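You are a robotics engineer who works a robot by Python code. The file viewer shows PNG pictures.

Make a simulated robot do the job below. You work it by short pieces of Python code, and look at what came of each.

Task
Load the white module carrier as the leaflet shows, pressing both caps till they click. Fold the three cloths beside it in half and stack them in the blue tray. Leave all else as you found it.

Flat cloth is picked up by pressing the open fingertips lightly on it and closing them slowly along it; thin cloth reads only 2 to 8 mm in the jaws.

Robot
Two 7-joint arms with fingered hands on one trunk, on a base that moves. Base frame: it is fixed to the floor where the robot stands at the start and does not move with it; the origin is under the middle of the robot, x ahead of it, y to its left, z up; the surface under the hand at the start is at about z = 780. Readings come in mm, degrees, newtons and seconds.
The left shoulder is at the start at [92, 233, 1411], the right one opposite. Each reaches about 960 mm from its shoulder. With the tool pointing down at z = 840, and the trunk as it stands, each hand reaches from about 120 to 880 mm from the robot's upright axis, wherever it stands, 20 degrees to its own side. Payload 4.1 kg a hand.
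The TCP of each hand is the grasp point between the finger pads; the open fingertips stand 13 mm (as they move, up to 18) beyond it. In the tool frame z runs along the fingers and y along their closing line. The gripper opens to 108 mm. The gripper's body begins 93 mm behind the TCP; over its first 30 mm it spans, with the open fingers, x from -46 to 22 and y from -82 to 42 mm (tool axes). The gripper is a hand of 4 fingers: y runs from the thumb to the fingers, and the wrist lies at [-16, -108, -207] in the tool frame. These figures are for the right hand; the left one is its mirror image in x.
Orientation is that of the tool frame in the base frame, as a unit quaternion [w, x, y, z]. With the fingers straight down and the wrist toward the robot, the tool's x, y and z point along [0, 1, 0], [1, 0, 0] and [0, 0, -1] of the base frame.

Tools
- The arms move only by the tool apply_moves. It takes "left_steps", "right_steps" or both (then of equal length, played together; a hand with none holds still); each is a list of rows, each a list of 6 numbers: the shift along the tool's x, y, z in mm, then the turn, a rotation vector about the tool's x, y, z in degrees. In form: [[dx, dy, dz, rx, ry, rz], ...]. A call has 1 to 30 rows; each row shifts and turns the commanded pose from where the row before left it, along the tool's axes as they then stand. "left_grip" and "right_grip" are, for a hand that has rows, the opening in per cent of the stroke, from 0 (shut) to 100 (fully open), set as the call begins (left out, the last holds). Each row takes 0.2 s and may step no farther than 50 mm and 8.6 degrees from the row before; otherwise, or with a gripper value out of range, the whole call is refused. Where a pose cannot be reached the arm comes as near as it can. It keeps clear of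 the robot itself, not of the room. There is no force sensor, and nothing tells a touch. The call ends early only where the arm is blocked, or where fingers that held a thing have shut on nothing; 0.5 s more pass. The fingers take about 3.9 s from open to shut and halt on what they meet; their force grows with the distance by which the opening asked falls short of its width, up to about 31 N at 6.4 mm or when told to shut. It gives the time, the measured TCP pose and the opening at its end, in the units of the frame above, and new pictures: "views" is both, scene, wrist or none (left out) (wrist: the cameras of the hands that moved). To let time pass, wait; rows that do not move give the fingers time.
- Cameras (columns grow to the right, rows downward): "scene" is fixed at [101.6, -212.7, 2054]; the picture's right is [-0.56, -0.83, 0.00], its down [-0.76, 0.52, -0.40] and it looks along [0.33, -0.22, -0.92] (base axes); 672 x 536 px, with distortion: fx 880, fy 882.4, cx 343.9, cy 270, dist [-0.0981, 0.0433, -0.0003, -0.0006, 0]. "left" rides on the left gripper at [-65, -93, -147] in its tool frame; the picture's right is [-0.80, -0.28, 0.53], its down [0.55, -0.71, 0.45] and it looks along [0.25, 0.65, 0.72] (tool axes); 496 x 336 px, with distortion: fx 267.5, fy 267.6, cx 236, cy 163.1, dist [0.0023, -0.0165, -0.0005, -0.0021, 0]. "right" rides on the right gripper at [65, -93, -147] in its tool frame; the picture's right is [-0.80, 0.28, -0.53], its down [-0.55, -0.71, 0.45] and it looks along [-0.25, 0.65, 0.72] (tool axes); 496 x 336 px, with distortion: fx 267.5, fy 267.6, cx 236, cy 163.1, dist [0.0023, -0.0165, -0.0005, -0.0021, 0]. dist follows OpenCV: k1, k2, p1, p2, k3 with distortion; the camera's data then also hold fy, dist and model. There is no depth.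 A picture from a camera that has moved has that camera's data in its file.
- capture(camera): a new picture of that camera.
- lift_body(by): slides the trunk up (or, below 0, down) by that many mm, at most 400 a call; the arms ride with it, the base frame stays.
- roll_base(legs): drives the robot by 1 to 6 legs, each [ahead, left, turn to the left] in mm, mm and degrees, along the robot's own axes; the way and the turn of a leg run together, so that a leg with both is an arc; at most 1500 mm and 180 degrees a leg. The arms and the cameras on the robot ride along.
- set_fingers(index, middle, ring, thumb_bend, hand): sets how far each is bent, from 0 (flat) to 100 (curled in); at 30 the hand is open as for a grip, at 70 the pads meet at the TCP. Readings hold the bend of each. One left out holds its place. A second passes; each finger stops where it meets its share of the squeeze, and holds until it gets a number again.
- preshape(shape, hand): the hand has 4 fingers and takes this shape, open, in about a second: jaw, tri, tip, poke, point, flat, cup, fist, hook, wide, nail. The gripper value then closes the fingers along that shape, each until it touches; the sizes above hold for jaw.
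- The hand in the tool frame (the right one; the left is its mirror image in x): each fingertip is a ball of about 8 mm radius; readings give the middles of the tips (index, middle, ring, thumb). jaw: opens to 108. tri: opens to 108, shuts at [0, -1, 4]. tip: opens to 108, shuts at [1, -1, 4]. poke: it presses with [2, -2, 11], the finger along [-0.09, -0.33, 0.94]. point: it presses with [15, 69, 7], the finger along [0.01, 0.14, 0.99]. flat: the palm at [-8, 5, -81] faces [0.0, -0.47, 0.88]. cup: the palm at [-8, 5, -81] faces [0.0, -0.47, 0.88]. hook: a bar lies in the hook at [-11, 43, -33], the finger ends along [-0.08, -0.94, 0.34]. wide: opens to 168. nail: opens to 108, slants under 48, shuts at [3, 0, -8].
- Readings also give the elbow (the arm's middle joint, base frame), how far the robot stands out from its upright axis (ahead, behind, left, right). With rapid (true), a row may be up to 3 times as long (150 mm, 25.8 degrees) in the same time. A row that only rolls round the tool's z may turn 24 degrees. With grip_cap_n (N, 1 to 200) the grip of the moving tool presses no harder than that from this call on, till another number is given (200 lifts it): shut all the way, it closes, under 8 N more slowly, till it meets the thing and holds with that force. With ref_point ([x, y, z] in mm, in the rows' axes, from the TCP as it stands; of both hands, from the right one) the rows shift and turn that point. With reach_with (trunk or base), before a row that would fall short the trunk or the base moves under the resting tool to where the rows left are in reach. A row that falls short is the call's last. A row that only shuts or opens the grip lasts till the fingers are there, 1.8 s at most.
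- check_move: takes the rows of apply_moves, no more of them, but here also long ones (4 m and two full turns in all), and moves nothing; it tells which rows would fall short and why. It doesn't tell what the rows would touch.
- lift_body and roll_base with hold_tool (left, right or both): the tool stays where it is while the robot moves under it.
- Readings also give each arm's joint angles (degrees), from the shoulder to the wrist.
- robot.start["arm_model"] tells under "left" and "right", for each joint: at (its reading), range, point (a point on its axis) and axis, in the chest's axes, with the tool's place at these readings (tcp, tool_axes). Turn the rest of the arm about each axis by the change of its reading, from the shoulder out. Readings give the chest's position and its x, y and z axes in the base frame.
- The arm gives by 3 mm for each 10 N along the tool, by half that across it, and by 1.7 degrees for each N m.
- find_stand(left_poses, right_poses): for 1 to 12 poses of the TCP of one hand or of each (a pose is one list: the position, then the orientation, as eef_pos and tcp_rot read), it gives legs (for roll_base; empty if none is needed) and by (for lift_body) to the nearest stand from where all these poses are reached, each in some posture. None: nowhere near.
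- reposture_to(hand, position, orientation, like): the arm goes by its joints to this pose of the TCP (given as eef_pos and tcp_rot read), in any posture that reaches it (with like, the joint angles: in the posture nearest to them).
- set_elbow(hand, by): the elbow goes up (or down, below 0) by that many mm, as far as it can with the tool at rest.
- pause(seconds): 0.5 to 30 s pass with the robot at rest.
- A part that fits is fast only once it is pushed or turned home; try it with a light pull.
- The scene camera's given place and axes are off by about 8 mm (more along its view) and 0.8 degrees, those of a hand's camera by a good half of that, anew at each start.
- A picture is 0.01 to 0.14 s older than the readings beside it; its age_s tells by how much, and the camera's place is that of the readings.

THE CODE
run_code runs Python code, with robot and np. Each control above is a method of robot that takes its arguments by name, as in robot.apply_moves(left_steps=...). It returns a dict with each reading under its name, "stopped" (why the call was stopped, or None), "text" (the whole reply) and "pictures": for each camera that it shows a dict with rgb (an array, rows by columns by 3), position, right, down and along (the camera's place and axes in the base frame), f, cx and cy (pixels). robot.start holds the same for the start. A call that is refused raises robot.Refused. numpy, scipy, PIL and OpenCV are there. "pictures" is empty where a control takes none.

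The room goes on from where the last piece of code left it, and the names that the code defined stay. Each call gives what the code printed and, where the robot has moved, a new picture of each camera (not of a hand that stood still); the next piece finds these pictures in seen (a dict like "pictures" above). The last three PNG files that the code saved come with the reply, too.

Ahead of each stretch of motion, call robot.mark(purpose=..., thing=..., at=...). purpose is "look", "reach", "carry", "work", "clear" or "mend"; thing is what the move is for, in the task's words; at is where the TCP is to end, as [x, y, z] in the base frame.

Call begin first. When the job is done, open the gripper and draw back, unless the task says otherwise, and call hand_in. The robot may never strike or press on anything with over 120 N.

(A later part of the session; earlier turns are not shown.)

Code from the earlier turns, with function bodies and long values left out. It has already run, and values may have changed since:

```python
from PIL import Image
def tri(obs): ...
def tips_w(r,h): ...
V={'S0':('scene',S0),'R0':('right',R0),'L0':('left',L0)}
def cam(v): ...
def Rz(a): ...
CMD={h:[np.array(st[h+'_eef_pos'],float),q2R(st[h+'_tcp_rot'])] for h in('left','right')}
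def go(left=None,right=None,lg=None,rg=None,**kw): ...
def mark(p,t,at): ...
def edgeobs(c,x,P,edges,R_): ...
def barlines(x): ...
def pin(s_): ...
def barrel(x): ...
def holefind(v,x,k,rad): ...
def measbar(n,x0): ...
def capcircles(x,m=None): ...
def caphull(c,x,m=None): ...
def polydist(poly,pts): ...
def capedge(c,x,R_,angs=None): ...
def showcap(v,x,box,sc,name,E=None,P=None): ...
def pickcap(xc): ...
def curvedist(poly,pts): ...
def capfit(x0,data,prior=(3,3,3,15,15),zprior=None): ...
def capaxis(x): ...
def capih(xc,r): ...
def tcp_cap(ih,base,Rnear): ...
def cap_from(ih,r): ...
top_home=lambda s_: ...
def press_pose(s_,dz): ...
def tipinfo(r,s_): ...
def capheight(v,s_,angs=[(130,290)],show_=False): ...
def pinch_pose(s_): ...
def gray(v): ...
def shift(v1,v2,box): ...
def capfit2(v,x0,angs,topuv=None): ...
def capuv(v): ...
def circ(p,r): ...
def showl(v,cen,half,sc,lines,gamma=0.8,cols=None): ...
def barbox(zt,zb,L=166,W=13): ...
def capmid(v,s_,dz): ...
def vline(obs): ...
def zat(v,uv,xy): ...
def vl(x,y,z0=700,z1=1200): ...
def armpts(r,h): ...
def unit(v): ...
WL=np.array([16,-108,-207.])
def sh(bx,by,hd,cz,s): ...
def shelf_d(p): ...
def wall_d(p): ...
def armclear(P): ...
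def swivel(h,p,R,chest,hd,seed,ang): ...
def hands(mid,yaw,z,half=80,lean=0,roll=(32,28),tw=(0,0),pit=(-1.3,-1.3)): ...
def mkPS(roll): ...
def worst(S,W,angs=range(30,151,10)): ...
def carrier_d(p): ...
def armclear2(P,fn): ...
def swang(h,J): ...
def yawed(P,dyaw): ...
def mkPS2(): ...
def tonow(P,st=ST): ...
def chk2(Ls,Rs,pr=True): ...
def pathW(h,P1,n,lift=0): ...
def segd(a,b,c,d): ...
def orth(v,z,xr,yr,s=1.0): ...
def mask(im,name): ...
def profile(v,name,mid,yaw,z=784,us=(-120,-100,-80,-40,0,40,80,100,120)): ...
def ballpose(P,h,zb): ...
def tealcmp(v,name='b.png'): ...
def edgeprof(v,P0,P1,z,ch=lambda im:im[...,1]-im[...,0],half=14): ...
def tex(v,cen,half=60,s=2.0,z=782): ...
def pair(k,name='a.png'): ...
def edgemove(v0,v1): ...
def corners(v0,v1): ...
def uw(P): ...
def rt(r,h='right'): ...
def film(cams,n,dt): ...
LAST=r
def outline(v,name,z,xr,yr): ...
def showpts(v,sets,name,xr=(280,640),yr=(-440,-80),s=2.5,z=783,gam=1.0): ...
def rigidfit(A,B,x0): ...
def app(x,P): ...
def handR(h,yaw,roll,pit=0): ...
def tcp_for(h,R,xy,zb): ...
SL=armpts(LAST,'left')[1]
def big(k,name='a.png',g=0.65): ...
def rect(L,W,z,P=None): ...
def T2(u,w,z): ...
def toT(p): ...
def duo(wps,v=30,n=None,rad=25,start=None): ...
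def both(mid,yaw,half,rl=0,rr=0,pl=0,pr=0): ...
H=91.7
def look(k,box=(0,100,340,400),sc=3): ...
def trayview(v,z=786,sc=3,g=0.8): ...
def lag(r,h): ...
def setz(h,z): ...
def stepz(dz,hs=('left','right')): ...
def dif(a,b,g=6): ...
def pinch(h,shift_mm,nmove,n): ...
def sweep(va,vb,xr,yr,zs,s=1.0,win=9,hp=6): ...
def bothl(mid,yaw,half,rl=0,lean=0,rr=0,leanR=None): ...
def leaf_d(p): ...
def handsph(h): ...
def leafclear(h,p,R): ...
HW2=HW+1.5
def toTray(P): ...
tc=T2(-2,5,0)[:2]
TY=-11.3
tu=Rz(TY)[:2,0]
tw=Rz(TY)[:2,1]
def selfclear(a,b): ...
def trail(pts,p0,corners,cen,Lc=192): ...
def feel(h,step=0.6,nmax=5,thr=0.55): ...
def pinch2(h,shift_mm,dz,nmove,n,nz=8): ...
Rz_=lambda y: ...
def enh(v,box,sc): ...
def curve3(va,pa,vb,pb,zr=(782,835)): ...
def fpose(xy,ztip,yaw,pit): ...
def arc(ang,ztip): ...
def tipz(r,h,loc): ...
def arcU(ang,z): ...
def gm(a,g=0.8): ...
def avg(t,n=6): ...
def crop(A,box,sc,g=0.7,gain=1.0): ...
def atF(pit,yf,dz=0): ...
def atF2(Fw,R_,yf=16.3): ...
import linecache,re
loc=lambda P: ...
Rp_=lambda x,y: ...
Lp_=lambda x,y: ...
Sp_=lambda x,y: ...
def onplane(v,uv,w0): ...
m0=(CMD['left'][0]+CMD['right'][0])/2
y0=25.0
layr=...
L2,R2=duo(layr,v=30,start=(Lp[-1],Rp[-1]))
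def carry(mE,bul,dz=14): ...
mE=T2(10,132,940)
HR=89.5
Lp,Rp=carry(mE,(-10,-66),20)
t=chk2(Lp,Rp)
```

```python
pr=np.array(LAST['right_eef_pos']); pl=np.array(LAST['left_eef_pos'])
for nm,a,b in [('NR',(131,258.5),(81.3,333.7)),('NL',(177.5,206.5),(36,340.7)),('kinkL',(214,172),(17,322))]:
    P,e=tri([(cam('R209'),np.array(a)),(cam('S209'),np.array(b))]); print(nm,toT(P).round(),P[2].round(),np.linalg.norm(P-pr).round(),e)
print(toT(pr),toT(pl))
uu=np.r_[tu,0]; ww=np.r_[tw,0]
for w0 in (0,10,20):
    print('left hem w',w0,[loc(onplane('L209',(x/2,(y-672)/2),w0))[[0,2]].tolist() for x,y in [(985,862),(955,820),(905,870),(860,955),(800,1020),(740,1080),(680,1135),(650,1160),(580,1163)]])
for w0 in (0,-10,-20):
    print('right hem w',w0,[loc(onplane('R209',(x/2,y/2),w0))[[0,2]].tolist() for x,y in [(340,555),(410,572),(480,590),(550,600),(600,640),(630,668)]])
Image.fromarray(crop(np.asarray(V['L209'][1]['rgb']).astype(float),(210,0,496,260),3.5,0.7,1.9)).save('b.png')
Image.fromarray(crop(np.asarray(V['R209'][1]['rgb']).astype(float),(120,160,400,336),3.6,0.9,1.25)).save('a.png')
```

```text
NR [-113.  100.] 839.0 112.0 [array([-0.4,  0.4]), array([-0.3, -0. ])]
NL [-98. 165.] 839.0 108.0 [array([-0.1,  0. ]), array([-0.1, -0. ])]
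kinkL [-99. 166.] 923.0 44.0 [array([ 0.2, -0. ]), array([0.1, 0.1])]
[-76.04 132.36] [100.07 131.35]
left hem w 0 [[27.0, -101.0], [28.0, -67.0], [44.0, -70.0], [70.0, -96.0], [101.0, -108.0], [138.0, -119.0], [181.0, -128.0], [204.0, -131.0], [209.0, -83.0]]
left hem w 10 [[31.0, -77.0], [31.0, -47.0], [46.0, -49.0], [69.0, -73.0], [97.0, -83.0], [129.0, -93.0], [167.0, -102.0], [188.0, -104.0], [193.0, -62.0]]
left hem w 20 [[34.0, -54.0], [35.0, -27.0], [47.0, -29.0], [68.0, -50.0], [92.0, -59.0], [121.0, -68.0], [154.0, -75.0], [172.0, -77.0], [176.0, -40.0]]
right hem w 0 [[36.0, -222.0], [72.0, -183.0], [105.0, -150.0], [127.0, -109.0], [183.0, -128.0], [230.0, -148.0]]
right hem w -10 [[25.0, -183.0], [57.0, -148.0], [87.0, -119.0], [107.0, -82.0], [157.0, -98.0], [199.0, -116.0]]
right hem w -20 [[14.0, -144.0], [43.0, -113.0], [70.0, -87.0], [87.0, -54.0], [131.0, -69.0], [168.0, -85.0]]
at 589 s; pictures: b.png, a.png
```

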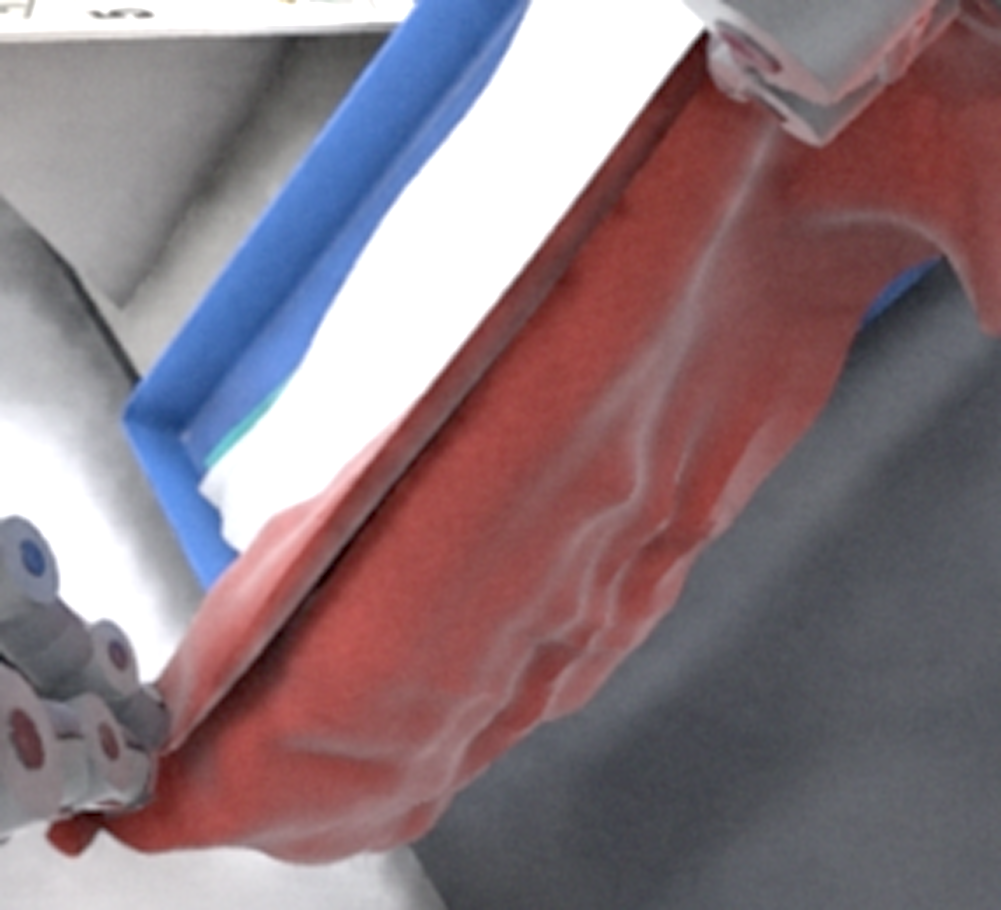

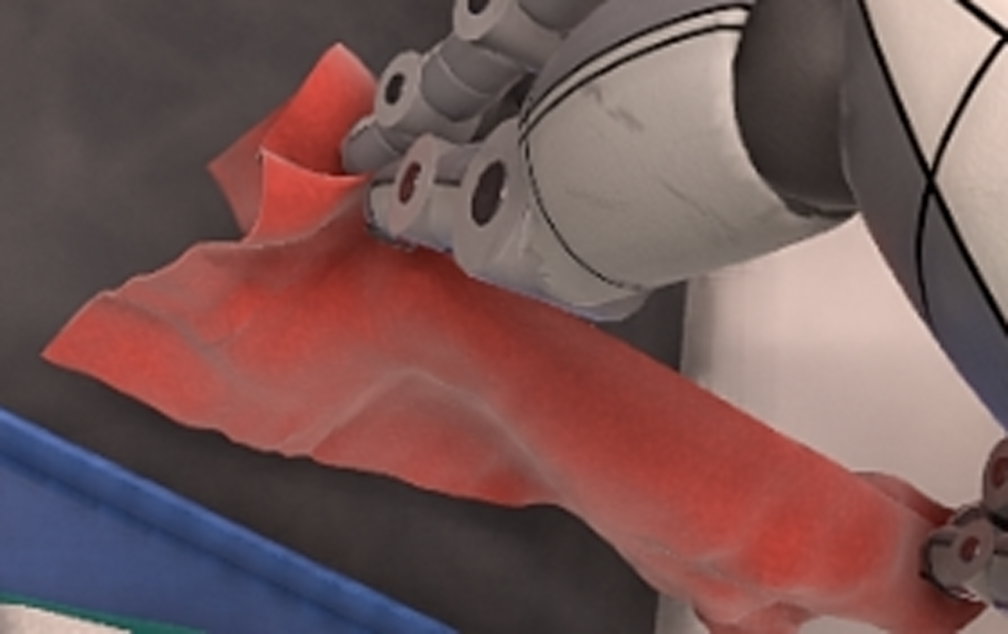

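```python
HR=87.5
layr=[bothl(T2(10,w_,z_),TY,HR,22,l_) for w_,z_,l_ in [(133,915,0),(128,897,0),(95,889,0),(55,880,0),(10,856,2),(-26,834,6)]]
L2,R2=duo(layr,v=13,rad=12); print(len(L2)); t=chk2(L2,R2)
mark('carry','red cloth',R2[-1][0])
r=go(left=L2,right=R2)
print(r['stopped'],r['left_fingertips'],r['right_fingertips'])
look(210)
Image.fromarray(np.hstack([trayview(v,z=803,sc=2.5) for v in ['S210','R210','L210']])).save('b.png')
```

```text
20
every row is in reach
left t 593.6 pos [ 841.7 -313.8  834.3] err [ 0.85 -1.71  0.3 ] roterr [ 0.39  0.38 -0.08] w 0.0 q [  77.   24. -105.   48.  -13.   39.   58.]
right t 593.6 pos [ 670.3 -278.7  833.9] err [ 1.06 -0.9  -0.1 ] roterr [ 0.09 -0.16 -0.26] w 0.0 q [ 116.   14. -145.  106.  130.   15.   -5.]
None [[-9.4, 2.4, 5.2], [9.8, 4.1, 7.2], [27.4, 0.1, 0.1], [-0.4, -3.7, 4.1]] [[10.5, 6.2, 5.9], [-11.3, 6.2, 1.6], [-27.5, 1.9, -0.2], [1.8, -1.5, 2.1]]
at 594 s; pictures: scene, right, left, s.png, a.png, b.png
```

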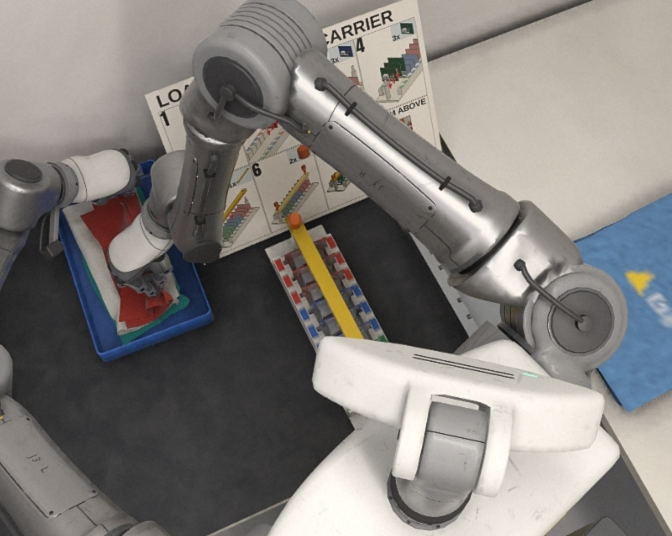

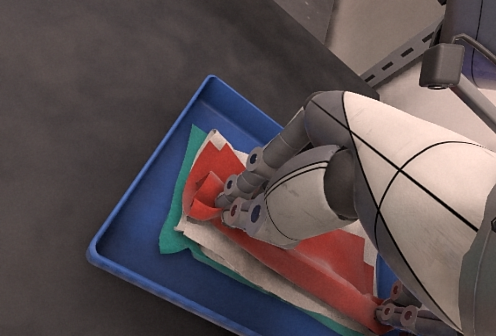

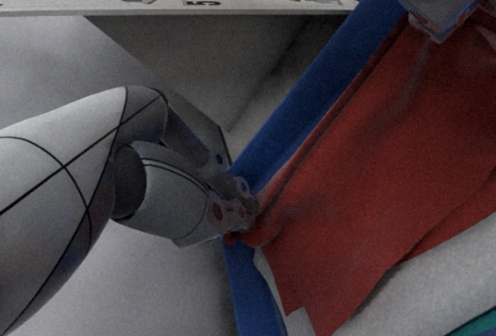

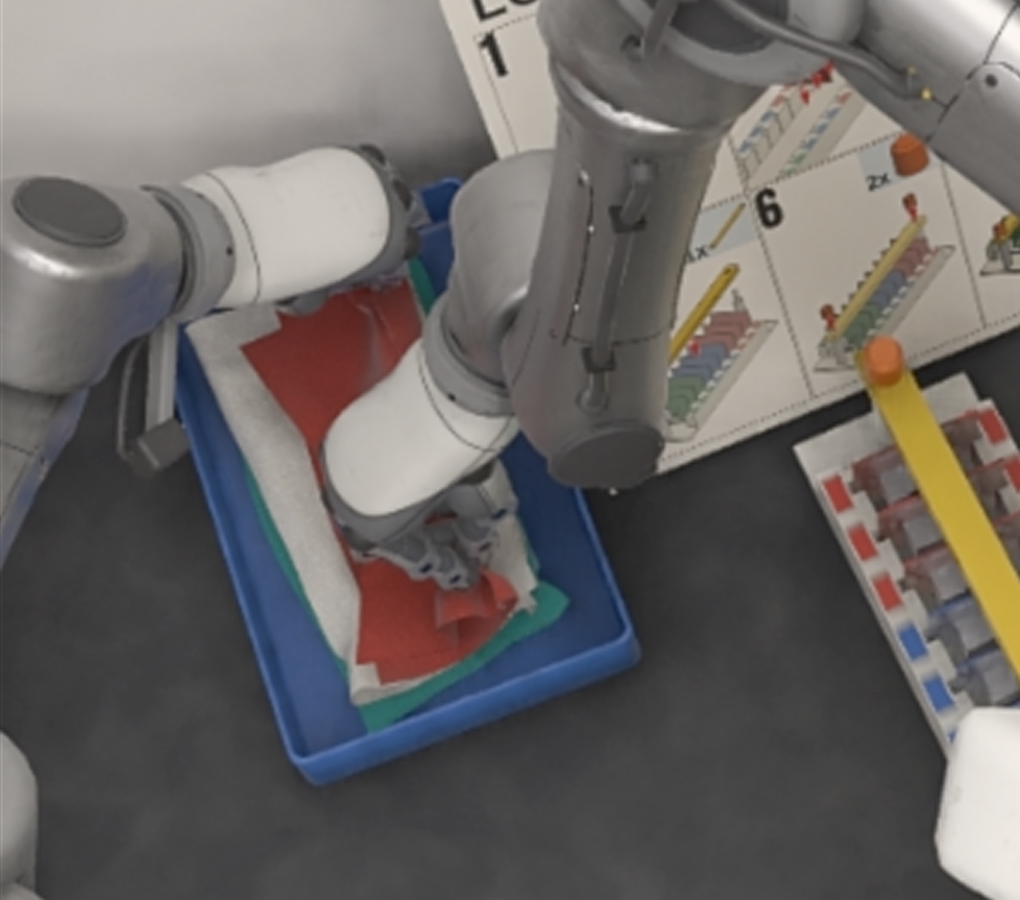

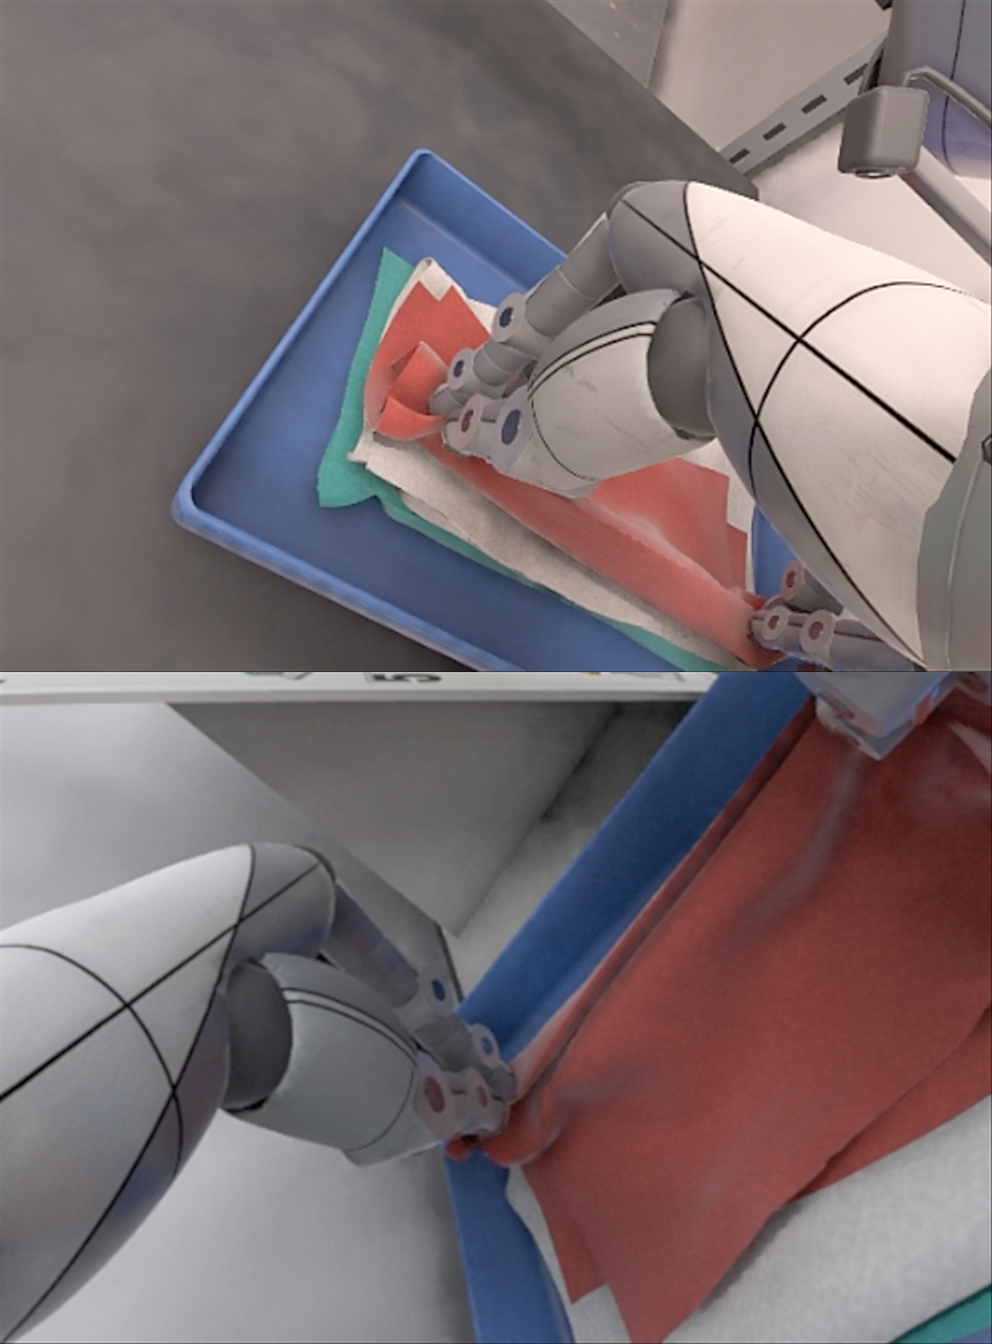

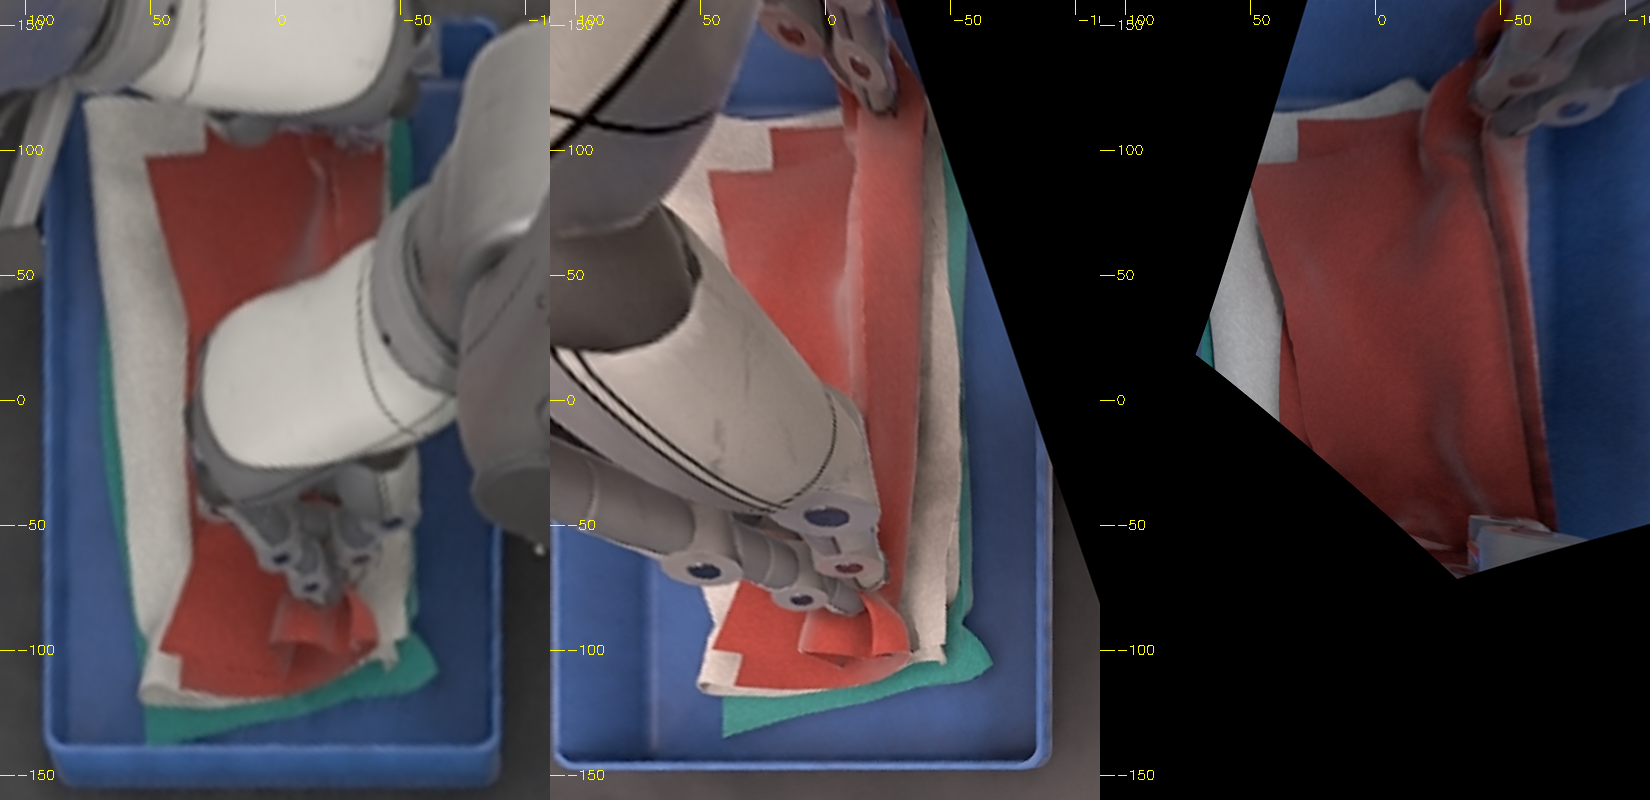

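```python
layr=[bothl(T2(10,w_,z_),TY,HR,22,l_) for w_,z_,l_ in [(-42,824,8),(-52,819,10)]]
L2,R2=duo(layr,v=9,rad=8); print(len(L2),round(leafclear('left',*L2[-1])),round(leafclear('right',*R2[-1]))); t=chk2(L2,R2)
mark('carry','red cloth',R2[-1][0])
r=go(left=L2,right=R2)
print(r['stopped'],tips_w(r,'left')[:,2],tips_w(r,'right')[:,2])
look(211)
Image.fromarray(np.hstack([trayview(v,z=803,sc=2.5) for v in ['S211','R211','L211']])).save('b.png')
```

```text
7 34 53
every row is in reach
left t 595.5 pos [ 836.6 -339.2  819.3] err [ 0.84 -1.61  0.3 ] roterr [ 0.12  0.03 -0.06] w 0.0 q [  74.   21. -103.   45.  -11.   40.   55.]
right t 595.5 pos [ 665.6 -303.9  819.8] err [ 1.45 -0.6   0.8 ] roterr [ 0.03  0.01 -0.36] w 0.0 q [ 115.   13. -147.  106.  130.   13.   -5.]
None [811.49 817.05 829.34 814.77] [812.92 817.13 819.63 818.  ]
at 596 s; pictures: scene, right, left, s.png, a.png, b.png
```

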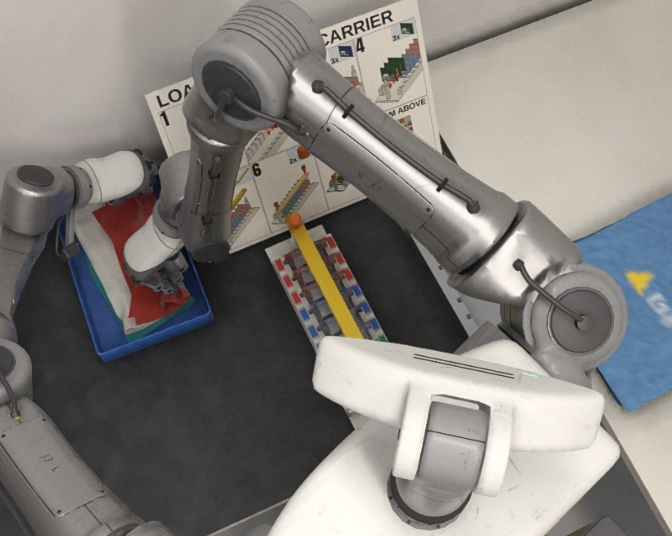

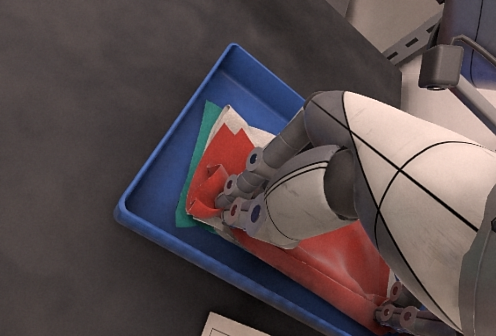

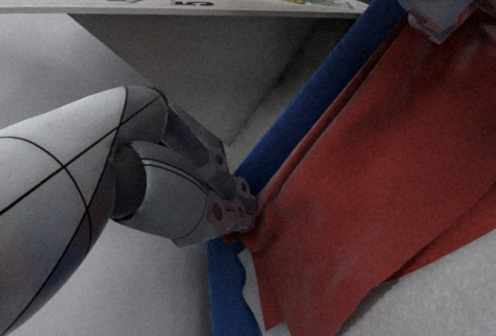

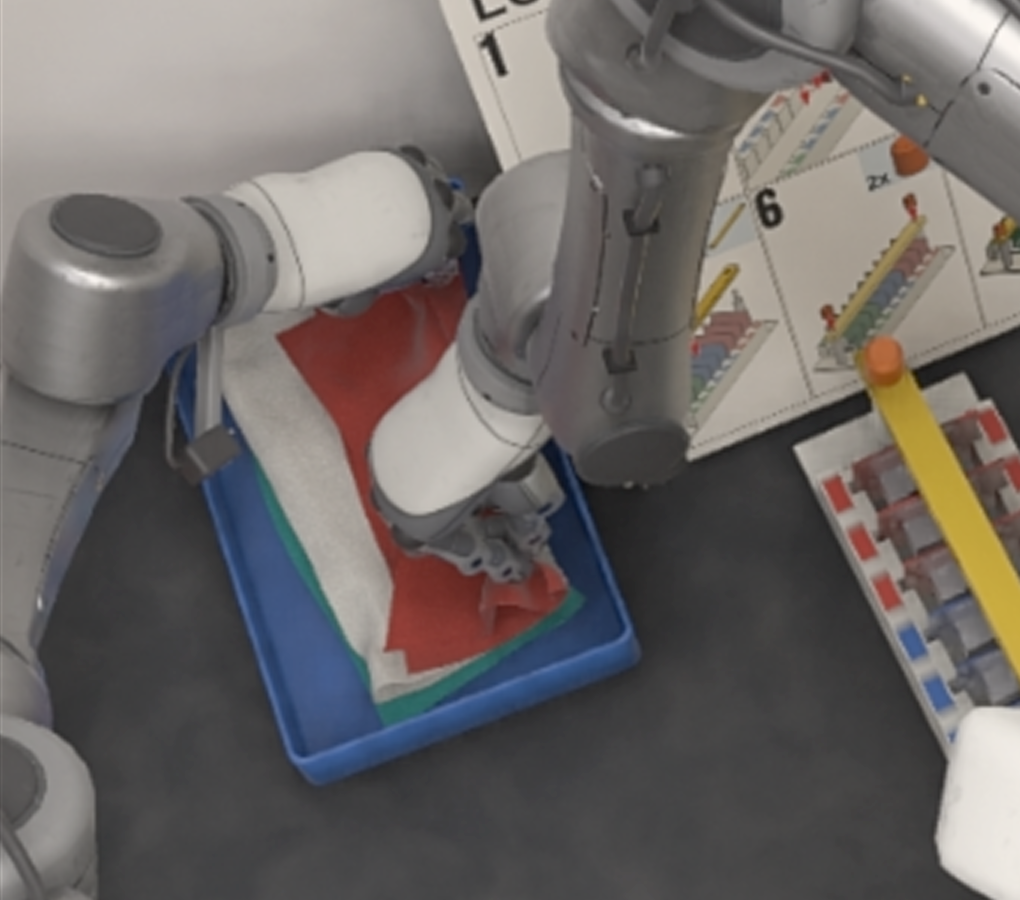

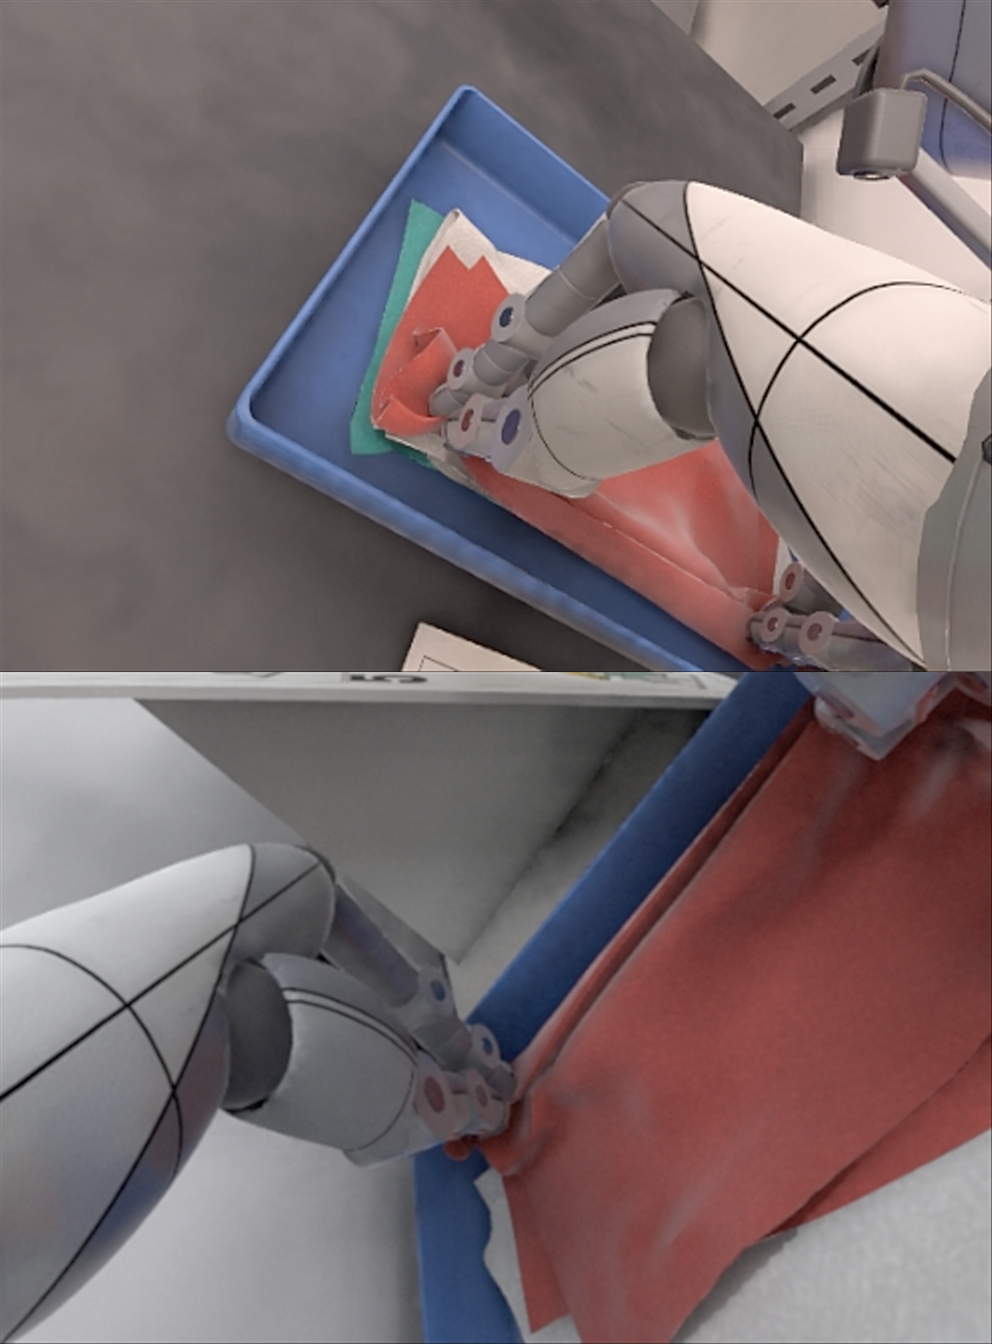

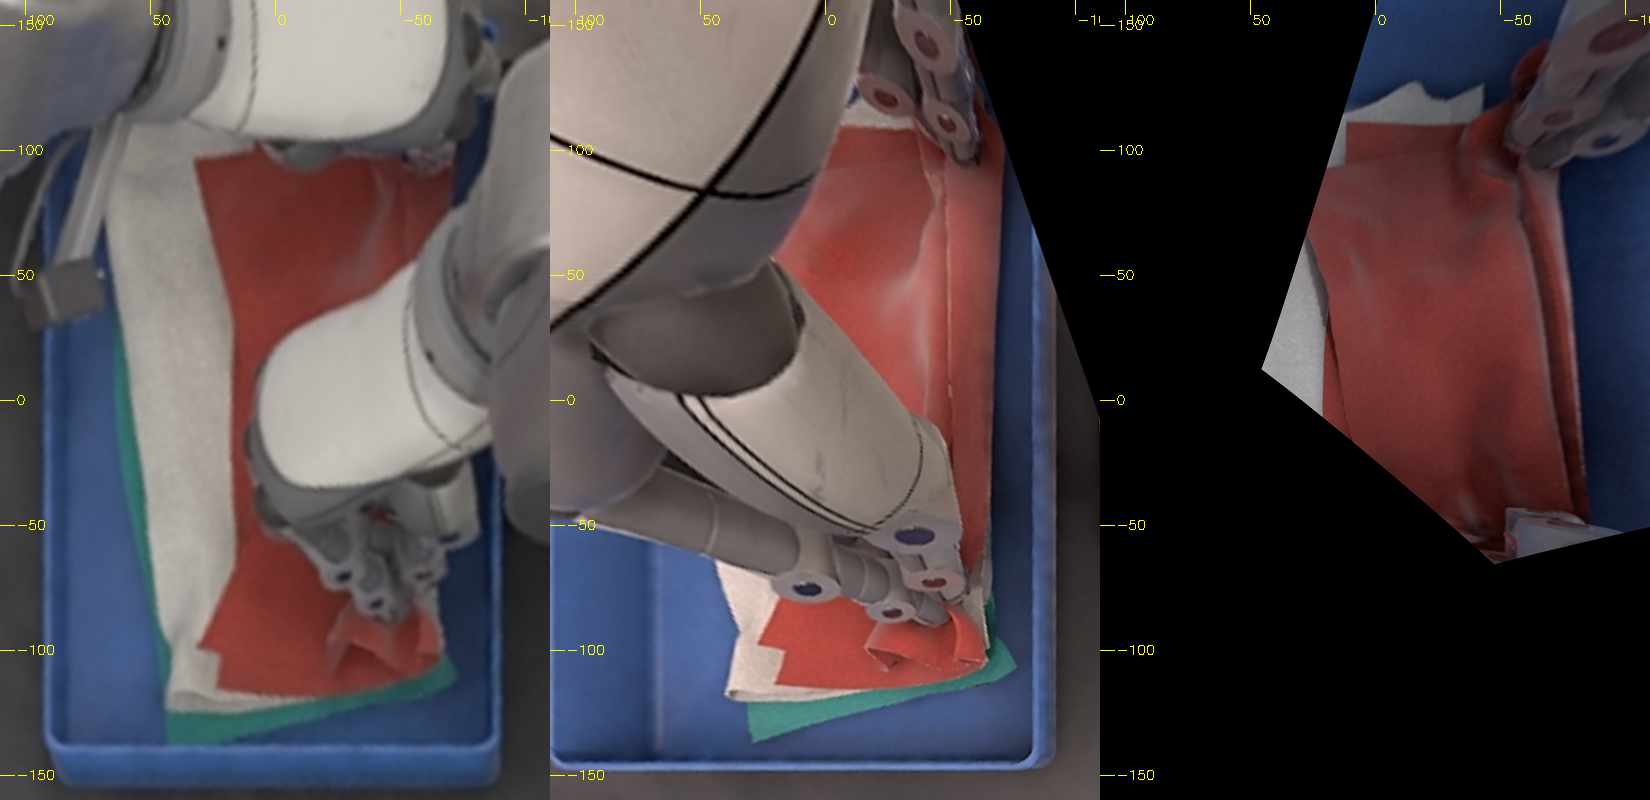

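```python
MF=np.array([474,-108.]); YT=12.0; ut=Rz(YT)[:2,0]; wt=Rz(YT)[:2,1]
def T3(u,w,z): return np.r_[MF+u*ut+w*wt,z]
HR=87.0
out=[bothl(T2(10,-42,842),TY,HR,22,8),bothl(T2(10,-12,885),TY,HR,22,3),bothl(T2(5,8,930),TY,HR,21,0),bothl(T2(-40,20,952),TY+2,HR,17,0),
     bothl([600,-175,954],0,HR,8,0),bothl([510,-75,945],9,HR,1,0),bothl(T3(22,105,912),YT,HR,0,0),bothl(T3(24,125,888),YT,HR,0,0)]
Lp,Rp=duo(out,v=24,rad=30)
layt=[bothl(T3(u_,w_,z_),YT,HR,0,0) for u_,w_,z_ in [(22,108,868),(14,55,857),(6,25,832),(0,6,810),(0,0,802)]]
L2,R2=duo(layt,v=13,rad=14,start=(Lp[-1],Rp[-1]))
print(len(Lp),len(L2),[round(worst(SL,a[0]+a[1]@WL)) for a in Lp+L2]); print(round(min(selfclear(a,b) for a,b in zip(Lp+L2,Rp+R2))),Lp[-1][0],Rp[-1][0])
chk2(Lp[1::2]+L2[::2],Rp[1::2]+R2[::2]);
```

```text
28 16 [168, 159, 147, 136, 126, 117, 104, 87, 71, 58, 48, 41, 35, 31, 28, 25, 25, 29, 31, 33, 32, 29, 23, 16, 3, -7, -13, -15, -13, -9, -1, 9, 19, 25, 31, 35, 37, 37, 37, 38, 37, 37, 36, 36]
31 [556.59  37.35 888.  ] [386.39   1.17 888.  ]
right hand would fall short: row 8, 9, 10, 11, 12, 13, 14 (row 8: the arm would meet the robot's body; short by 31.0 mm and 2.0 degrees; another posture of the arm reaches the last pose; with reach_with the robot looks for a place from which the rows are in reach)
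at 596 s; pictures: scene
```

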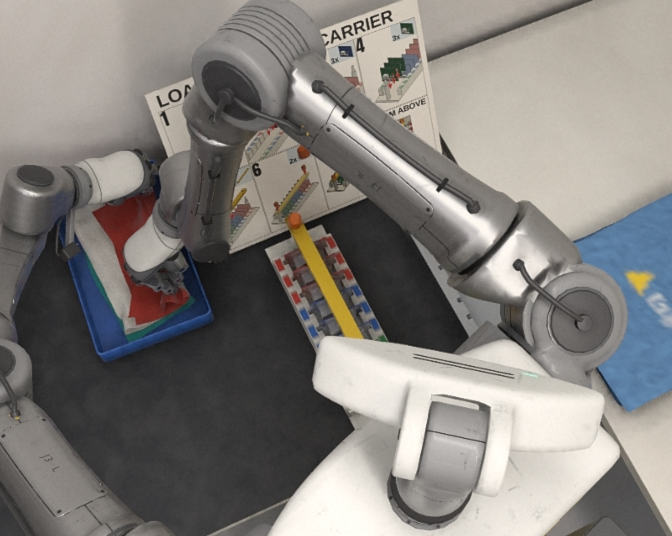

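```python
def plan(MF_,YT_,zt=950):
    global MF,YT,ut,wt
    MF=np.array(MF_,float); YT=YT_; ut=Rz(YT)[:2,0]; wt=Rz(YT)[:2,1]
    a=T2(-30,18,zt); e=T3(12,112,888); f=lambda s,z: np.r_[a[:2]+(e[:2]-a[:2])*s+np.array([-10,-20])*np.sin(np.pi*s),z]
    out=[bothl(T2(10,-42,842),TY,HR,22,8),bothl(T2(10,-12,885),TY,HR,22,3),bothl(T2(5,8,930),TY,HR,21,0),bothl(a,TY+3,HR,18,0),
     bothl(f(0.4,zt),TY+(YT-TY)*0.55,HR,8,0),bothl(f(0.72,zt-8),YT,HR,1,0),bothl(f(0.92,915),YT,HR,0,0),bothl(e,YT,HR,0,0)]
    Lp,Rp=duo(out,v=25,rad=30)
    layt=[bothl(T3(u_,w_,z_),YT,HR,0,0) for u_,w_,z_ in [(11,98,868),(8,52,857),(4,24,832),(0,6,810),(0,0,802)]]
    L2,R2=duo(layt,v=13,rad=14,start=(Lp[-1],Rp[-1]))
    return Lp,Rp,L2,R2
for mf,yt in (((470,-170),10),((470,-165),18),((468,-150),22)):
    Lp,Rp,L2,R2=plan(mf,yt)
    print(mf,yt,len(Lp),len(L2),min(round(worst(SL,a[0]+a[1]@WL)) for a in Lp+L2),round(min(selfclear(a,b) for a,b in zip(Lp+L2,Rp+R2))),Lp[-1][0].round(),Rp[-1][0].round(),L2[-1][0].round(),R2[-1][0].round())
    k=30-len(Lp); idx=np.unique(np.linspace(2,len(L2)-1,max(k,1)).round().astype(int))[:k] if k>0 else []
    chk2(Lp+[L2[i] for i in idx],Rp+[R2[i] for i in idx])
```

```text
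(470, -170) 10 25 15 27 31 [548. -43. 888.] [377. -73. 888.] [ 556. -155.  802.] [ 384. -185.  802.]
right hand would fall short: row 16, 17, 18, 19, 20, 21, 22, 23, 24 (row 16: the arm would meet the robot's body; short by 19.0 mm and 2.0 degrees; another posture of the arm reaches the last pose; with reach_with the robot looks for a place from which the rows are in reach)
(470, -165) 18 26 15 30 31 [530. -28. 888.] [364. -82. 888.] [ 553. -138.  802.] [ 387. -192.  802.]
right hand would fall short: row 18, 20, 21, 22, 23, 24, 25, 26 (row 18: the arm would meet the robot's body; short by 9.0 mm and 1.0 degrees; another posture of the arm reaches the last pose; with reach_with the robot looks for a place from which the rows are in reach)
(468, -150) 22 26 15 29 31 [518.  -9. 888.] [357. -74. 888.] [ 549. -117.  802.] [ 387. -183.  802.]
right hand would fall short: row 19, 20, 21, 22, 23, 24, 25, 26 (row 19: the arm would meet the robot's body; short by 19.0 mm and 3.0 degrees; another posture of the arm reaches the last pose; with reach_with the robot looks for a place from which the rows are in reach)
at 596 s; pictures: scene
```

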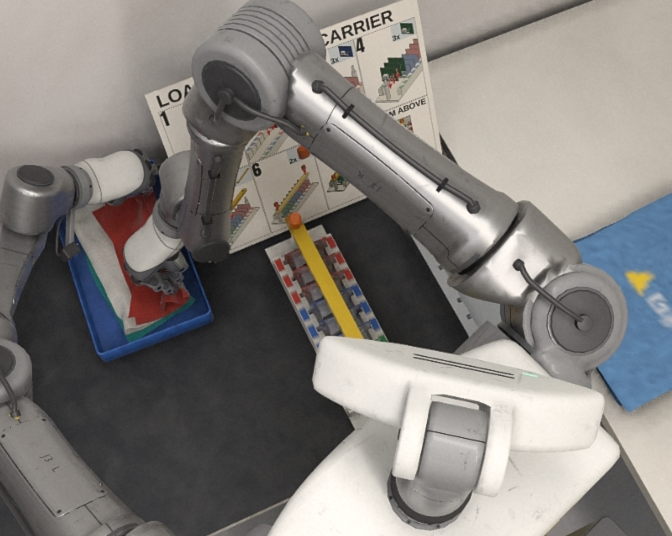

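```python
out=[bothl(T2(10,-42,842),TY,HR,22,8),bothl(T2(10,-12,885),TY,HR,22,3),bothl(T2(5,10,930),TY,HR,21,0),bothl(T2(-40,25,950),TY+4,HR,17,0)]
Lp,Rp=duo(out,v=20,rad=25); print(len(Lp)); t=chk2(Lp,Rp)
mark('mend','red cloth',Rp[-1][0])
r=go(left=Lp,right=Rp)
print(r['stopped'],r['left_elbow'],r['right_elbow'])
look(212)
def plan(MF_,YT_,zt=950):
    global MF,YT,ut,wt
    MF=np.array(MF_,float); YT=YT_; ut=Rz(YT)[:2,0]; wt=Rz(YT)[:2,1]
    a=T2(-40,25,zt); e=T3(12,112,888); f=lambda s,z: np.r_[a[:2]+(e[:2]-a[:2])*s+np.array([-10,-20])*np.sin(np.pi*s),z]
    out=[bothl(f(0.4,zt),TY+4+(YT-TY-4)*0.6,HR,8,0),bothl(f(0.72,zt-8),YT,HR,1,0),bothl(f(0.92,915),YT,HR,0,0),bothl(e,YT,HR,0,0)]
    Lp,Rp=duo(out,v=25,rad=30)
    layt=[bothl(T3(u_,w_,z_),YT,HR,0,0) for u_,w_,z_ in [(11,98,868),(8,52,857),(4,24,832),(0,6,810),(0,0,802)]]
    L2,R2=duo(layt,v=13,rad=14,start=(Lp[-1],Rp[-1]))
    return Lp,Rp,L2,R2
def tryplan(mf,yt):
    Lp,Rp,L2,R2=plan(mf,yt)
    print(mf,yt,len(Lp),len(L2),min(round(worst(SL,a[0]+a[1]@WL)) for a in Lp+L2),round(min(selfclear(a,b) for a,b in zip(Lp+L2,Rp+R2))),Lp[-1][0].round(),Rp[-1][0].round(),L2[-1][0].round(),R2[-1][0].round())
    k=30-len(Lp); idx=np.unique(np.linspace(1,len(L2)-1,min(k,len(L2)-1)).round().astype(int))
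    chk2(Lp+[L2[i] for i in idx],Rp+[R2[i] for i in idx]); return Lp,Rp,L2,R2
for mf,yt in (((475,-165),18),((480,-175),24)): tryplan(mf,yt)
```

```text
13
every row is in reach
left t 598.7 pos [ 802.8 -246.8  950.8] err [ 0.5  -0.61  0.8 ] roterr [ 0.09  0.17 -0.21] w 0.0 q [  92.   40. -113.   71.  -18.   37.   75.]
right t 598.7 pos [ 630.3 -223.7  950.4] err [0.59 0.38 0.4 ] roterr [0.36 0.21 0.15] w 0.0 q [ 128.   20. -136.  115.  131.   13.   -3.]
None [507.0, 42.0, 1280.0] [523.0, -469.0, 1458.0]
(475, -165) 18 18 15 29 39 [535. -28. 888.] [369. -82. 888.] [ 558. -138.  802.] [ 392. -192.  802.]
right hand would fall short: row 11, 12, 13, 14, 15, 16, 17, 18 (row 11: the arm would meet the robot's body; short by 20.0 mm and 2.0 degrees; another posture of the arm reaches the last pose; with reach_with the robot looks for a place from which the rows are in reach)
(480, -175) 24 18 15 32 39 [525. -32. 888.] [ 366. -103.  888.] [ 559. -140.  802.] [ 401. -210.  802.]
right hand would fall short: row 13, 14, 15, 16, 17, 18 (row 13: the arm would meet the robot's body; short by 23.0 mm and 0.0 degrees; another posture of the arm reaches the last pose; with reach_with the robot looks for a place from which the rows are in reach)
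at 599 s; pictures: scene, right, left, s.png, a.png
```

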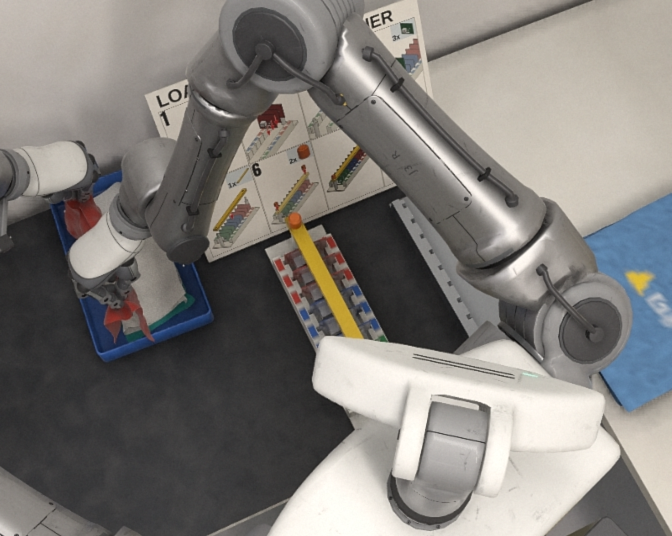

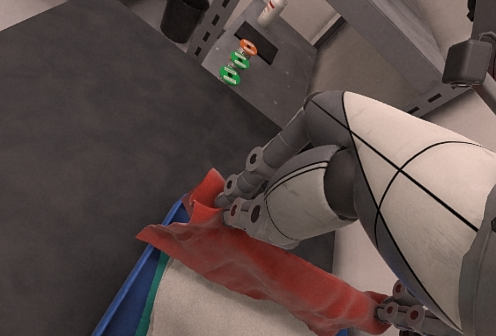

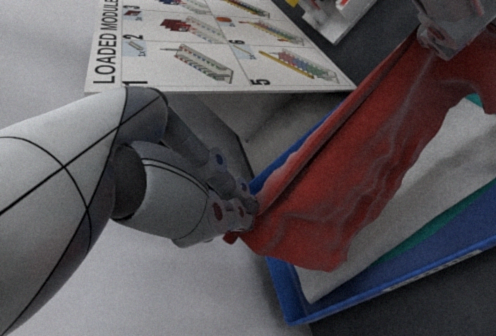

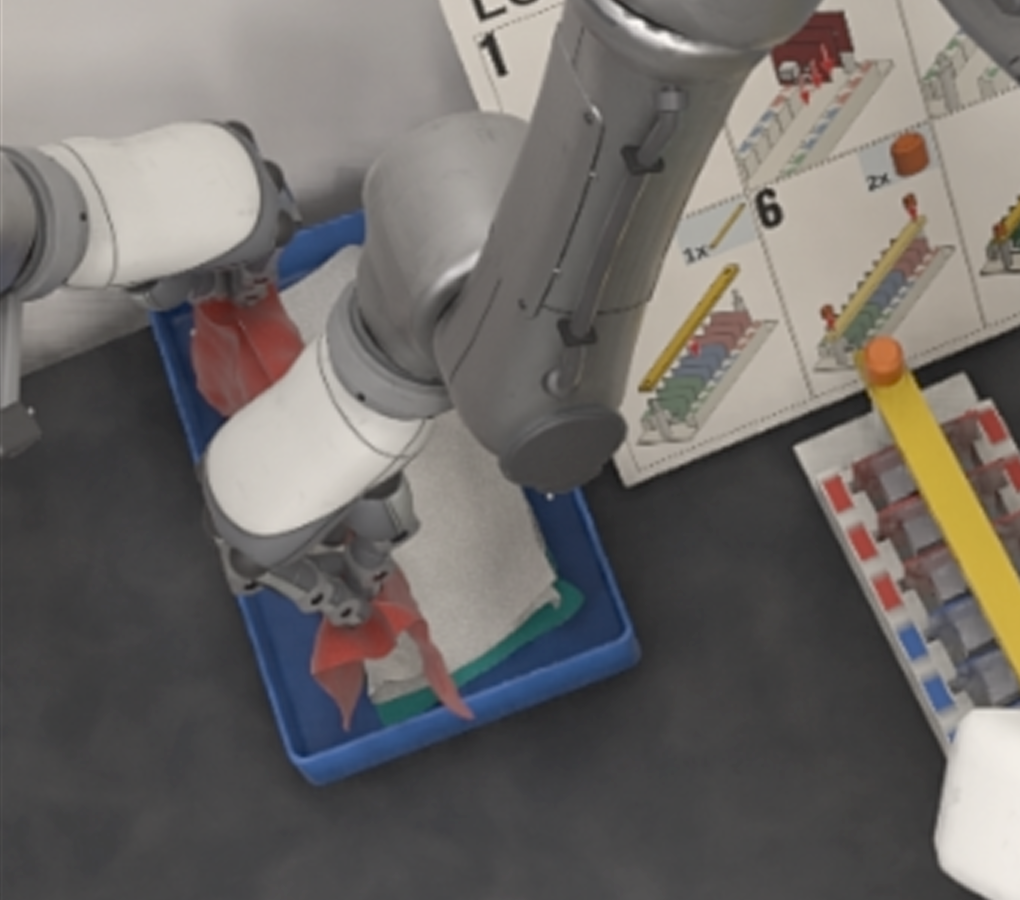

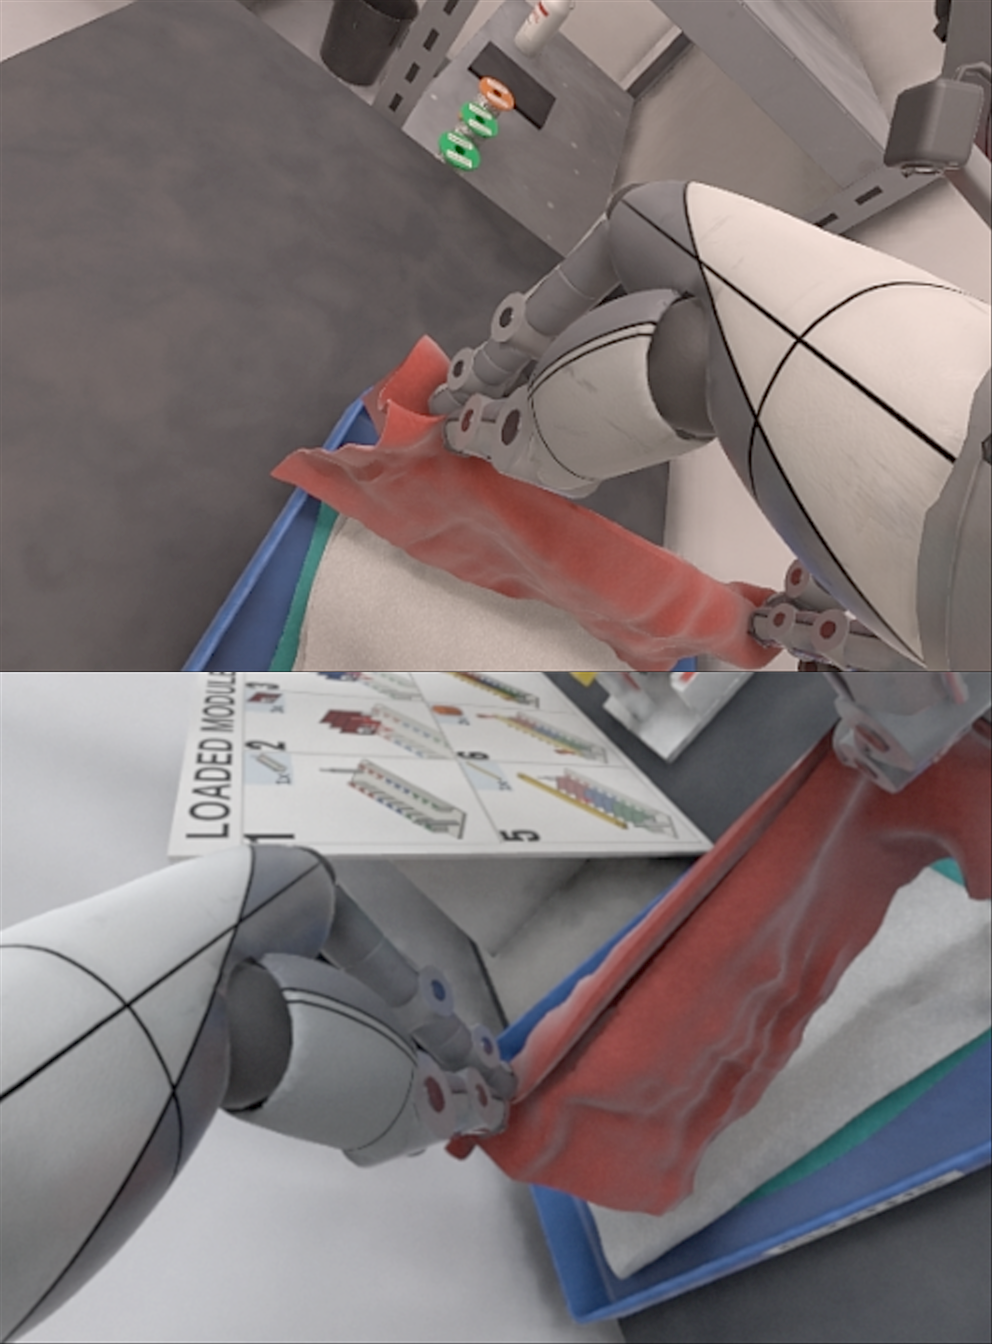

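```python
mark('mend','red cloth',CMD['right'][0])
r=robot.set_elbow(hand='right',by=-110); LAST=r
print(r['stopped'],r['right_elbow'],r['right_joint angles'],r['right_eef_pos'],CMD['right'][0],r['right_tcp_rot'])
for mf,yt in (((475,-165),18),((480,-175),24)): tryplan(mf,yt)
```

```text
None [532.0, -485.0, 1451.0] [125.8, 22.1, -132.2, 113.4, 140.3, 8.4, -14.8] [630.4, -223.6, 949.9] [ 629.71 -224.08  950.  ] [-0.001, 0.061, 0.998, -0.003]
(475, -165) 18 18 15 29 39 [535. -28. 888.] [369. -82. 888.] [ 558. -138.  802.] [ 392. -192.  802.]
right hand would fall short: row 11, 12, 13, 14, 15, 16, 17, 18 (row 11: the arm would meet the robot's body; short by 20.0 mm and 2.0 degrees; another posture of the arm reaches the last pose; with reach_with the robot looks for a place from which the rows are in reach)
(480, -175) 24 18 15 32 39 [525. -32. 888.] [ 366. -103.  888.] [ 559. -140.  802.] [ 401. -210.  802.]
right hand would fall short: row 12, 13, 14, 15, 16, 17, 18 (row 12: the arm would meet the robot's body; short by 9.0 mm and 1.0 degrees; another posture of the arm reaches the last pose; with reach_with the robot looks for a place from which the rows are in reach)
at 600 s; pictures: scene
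```

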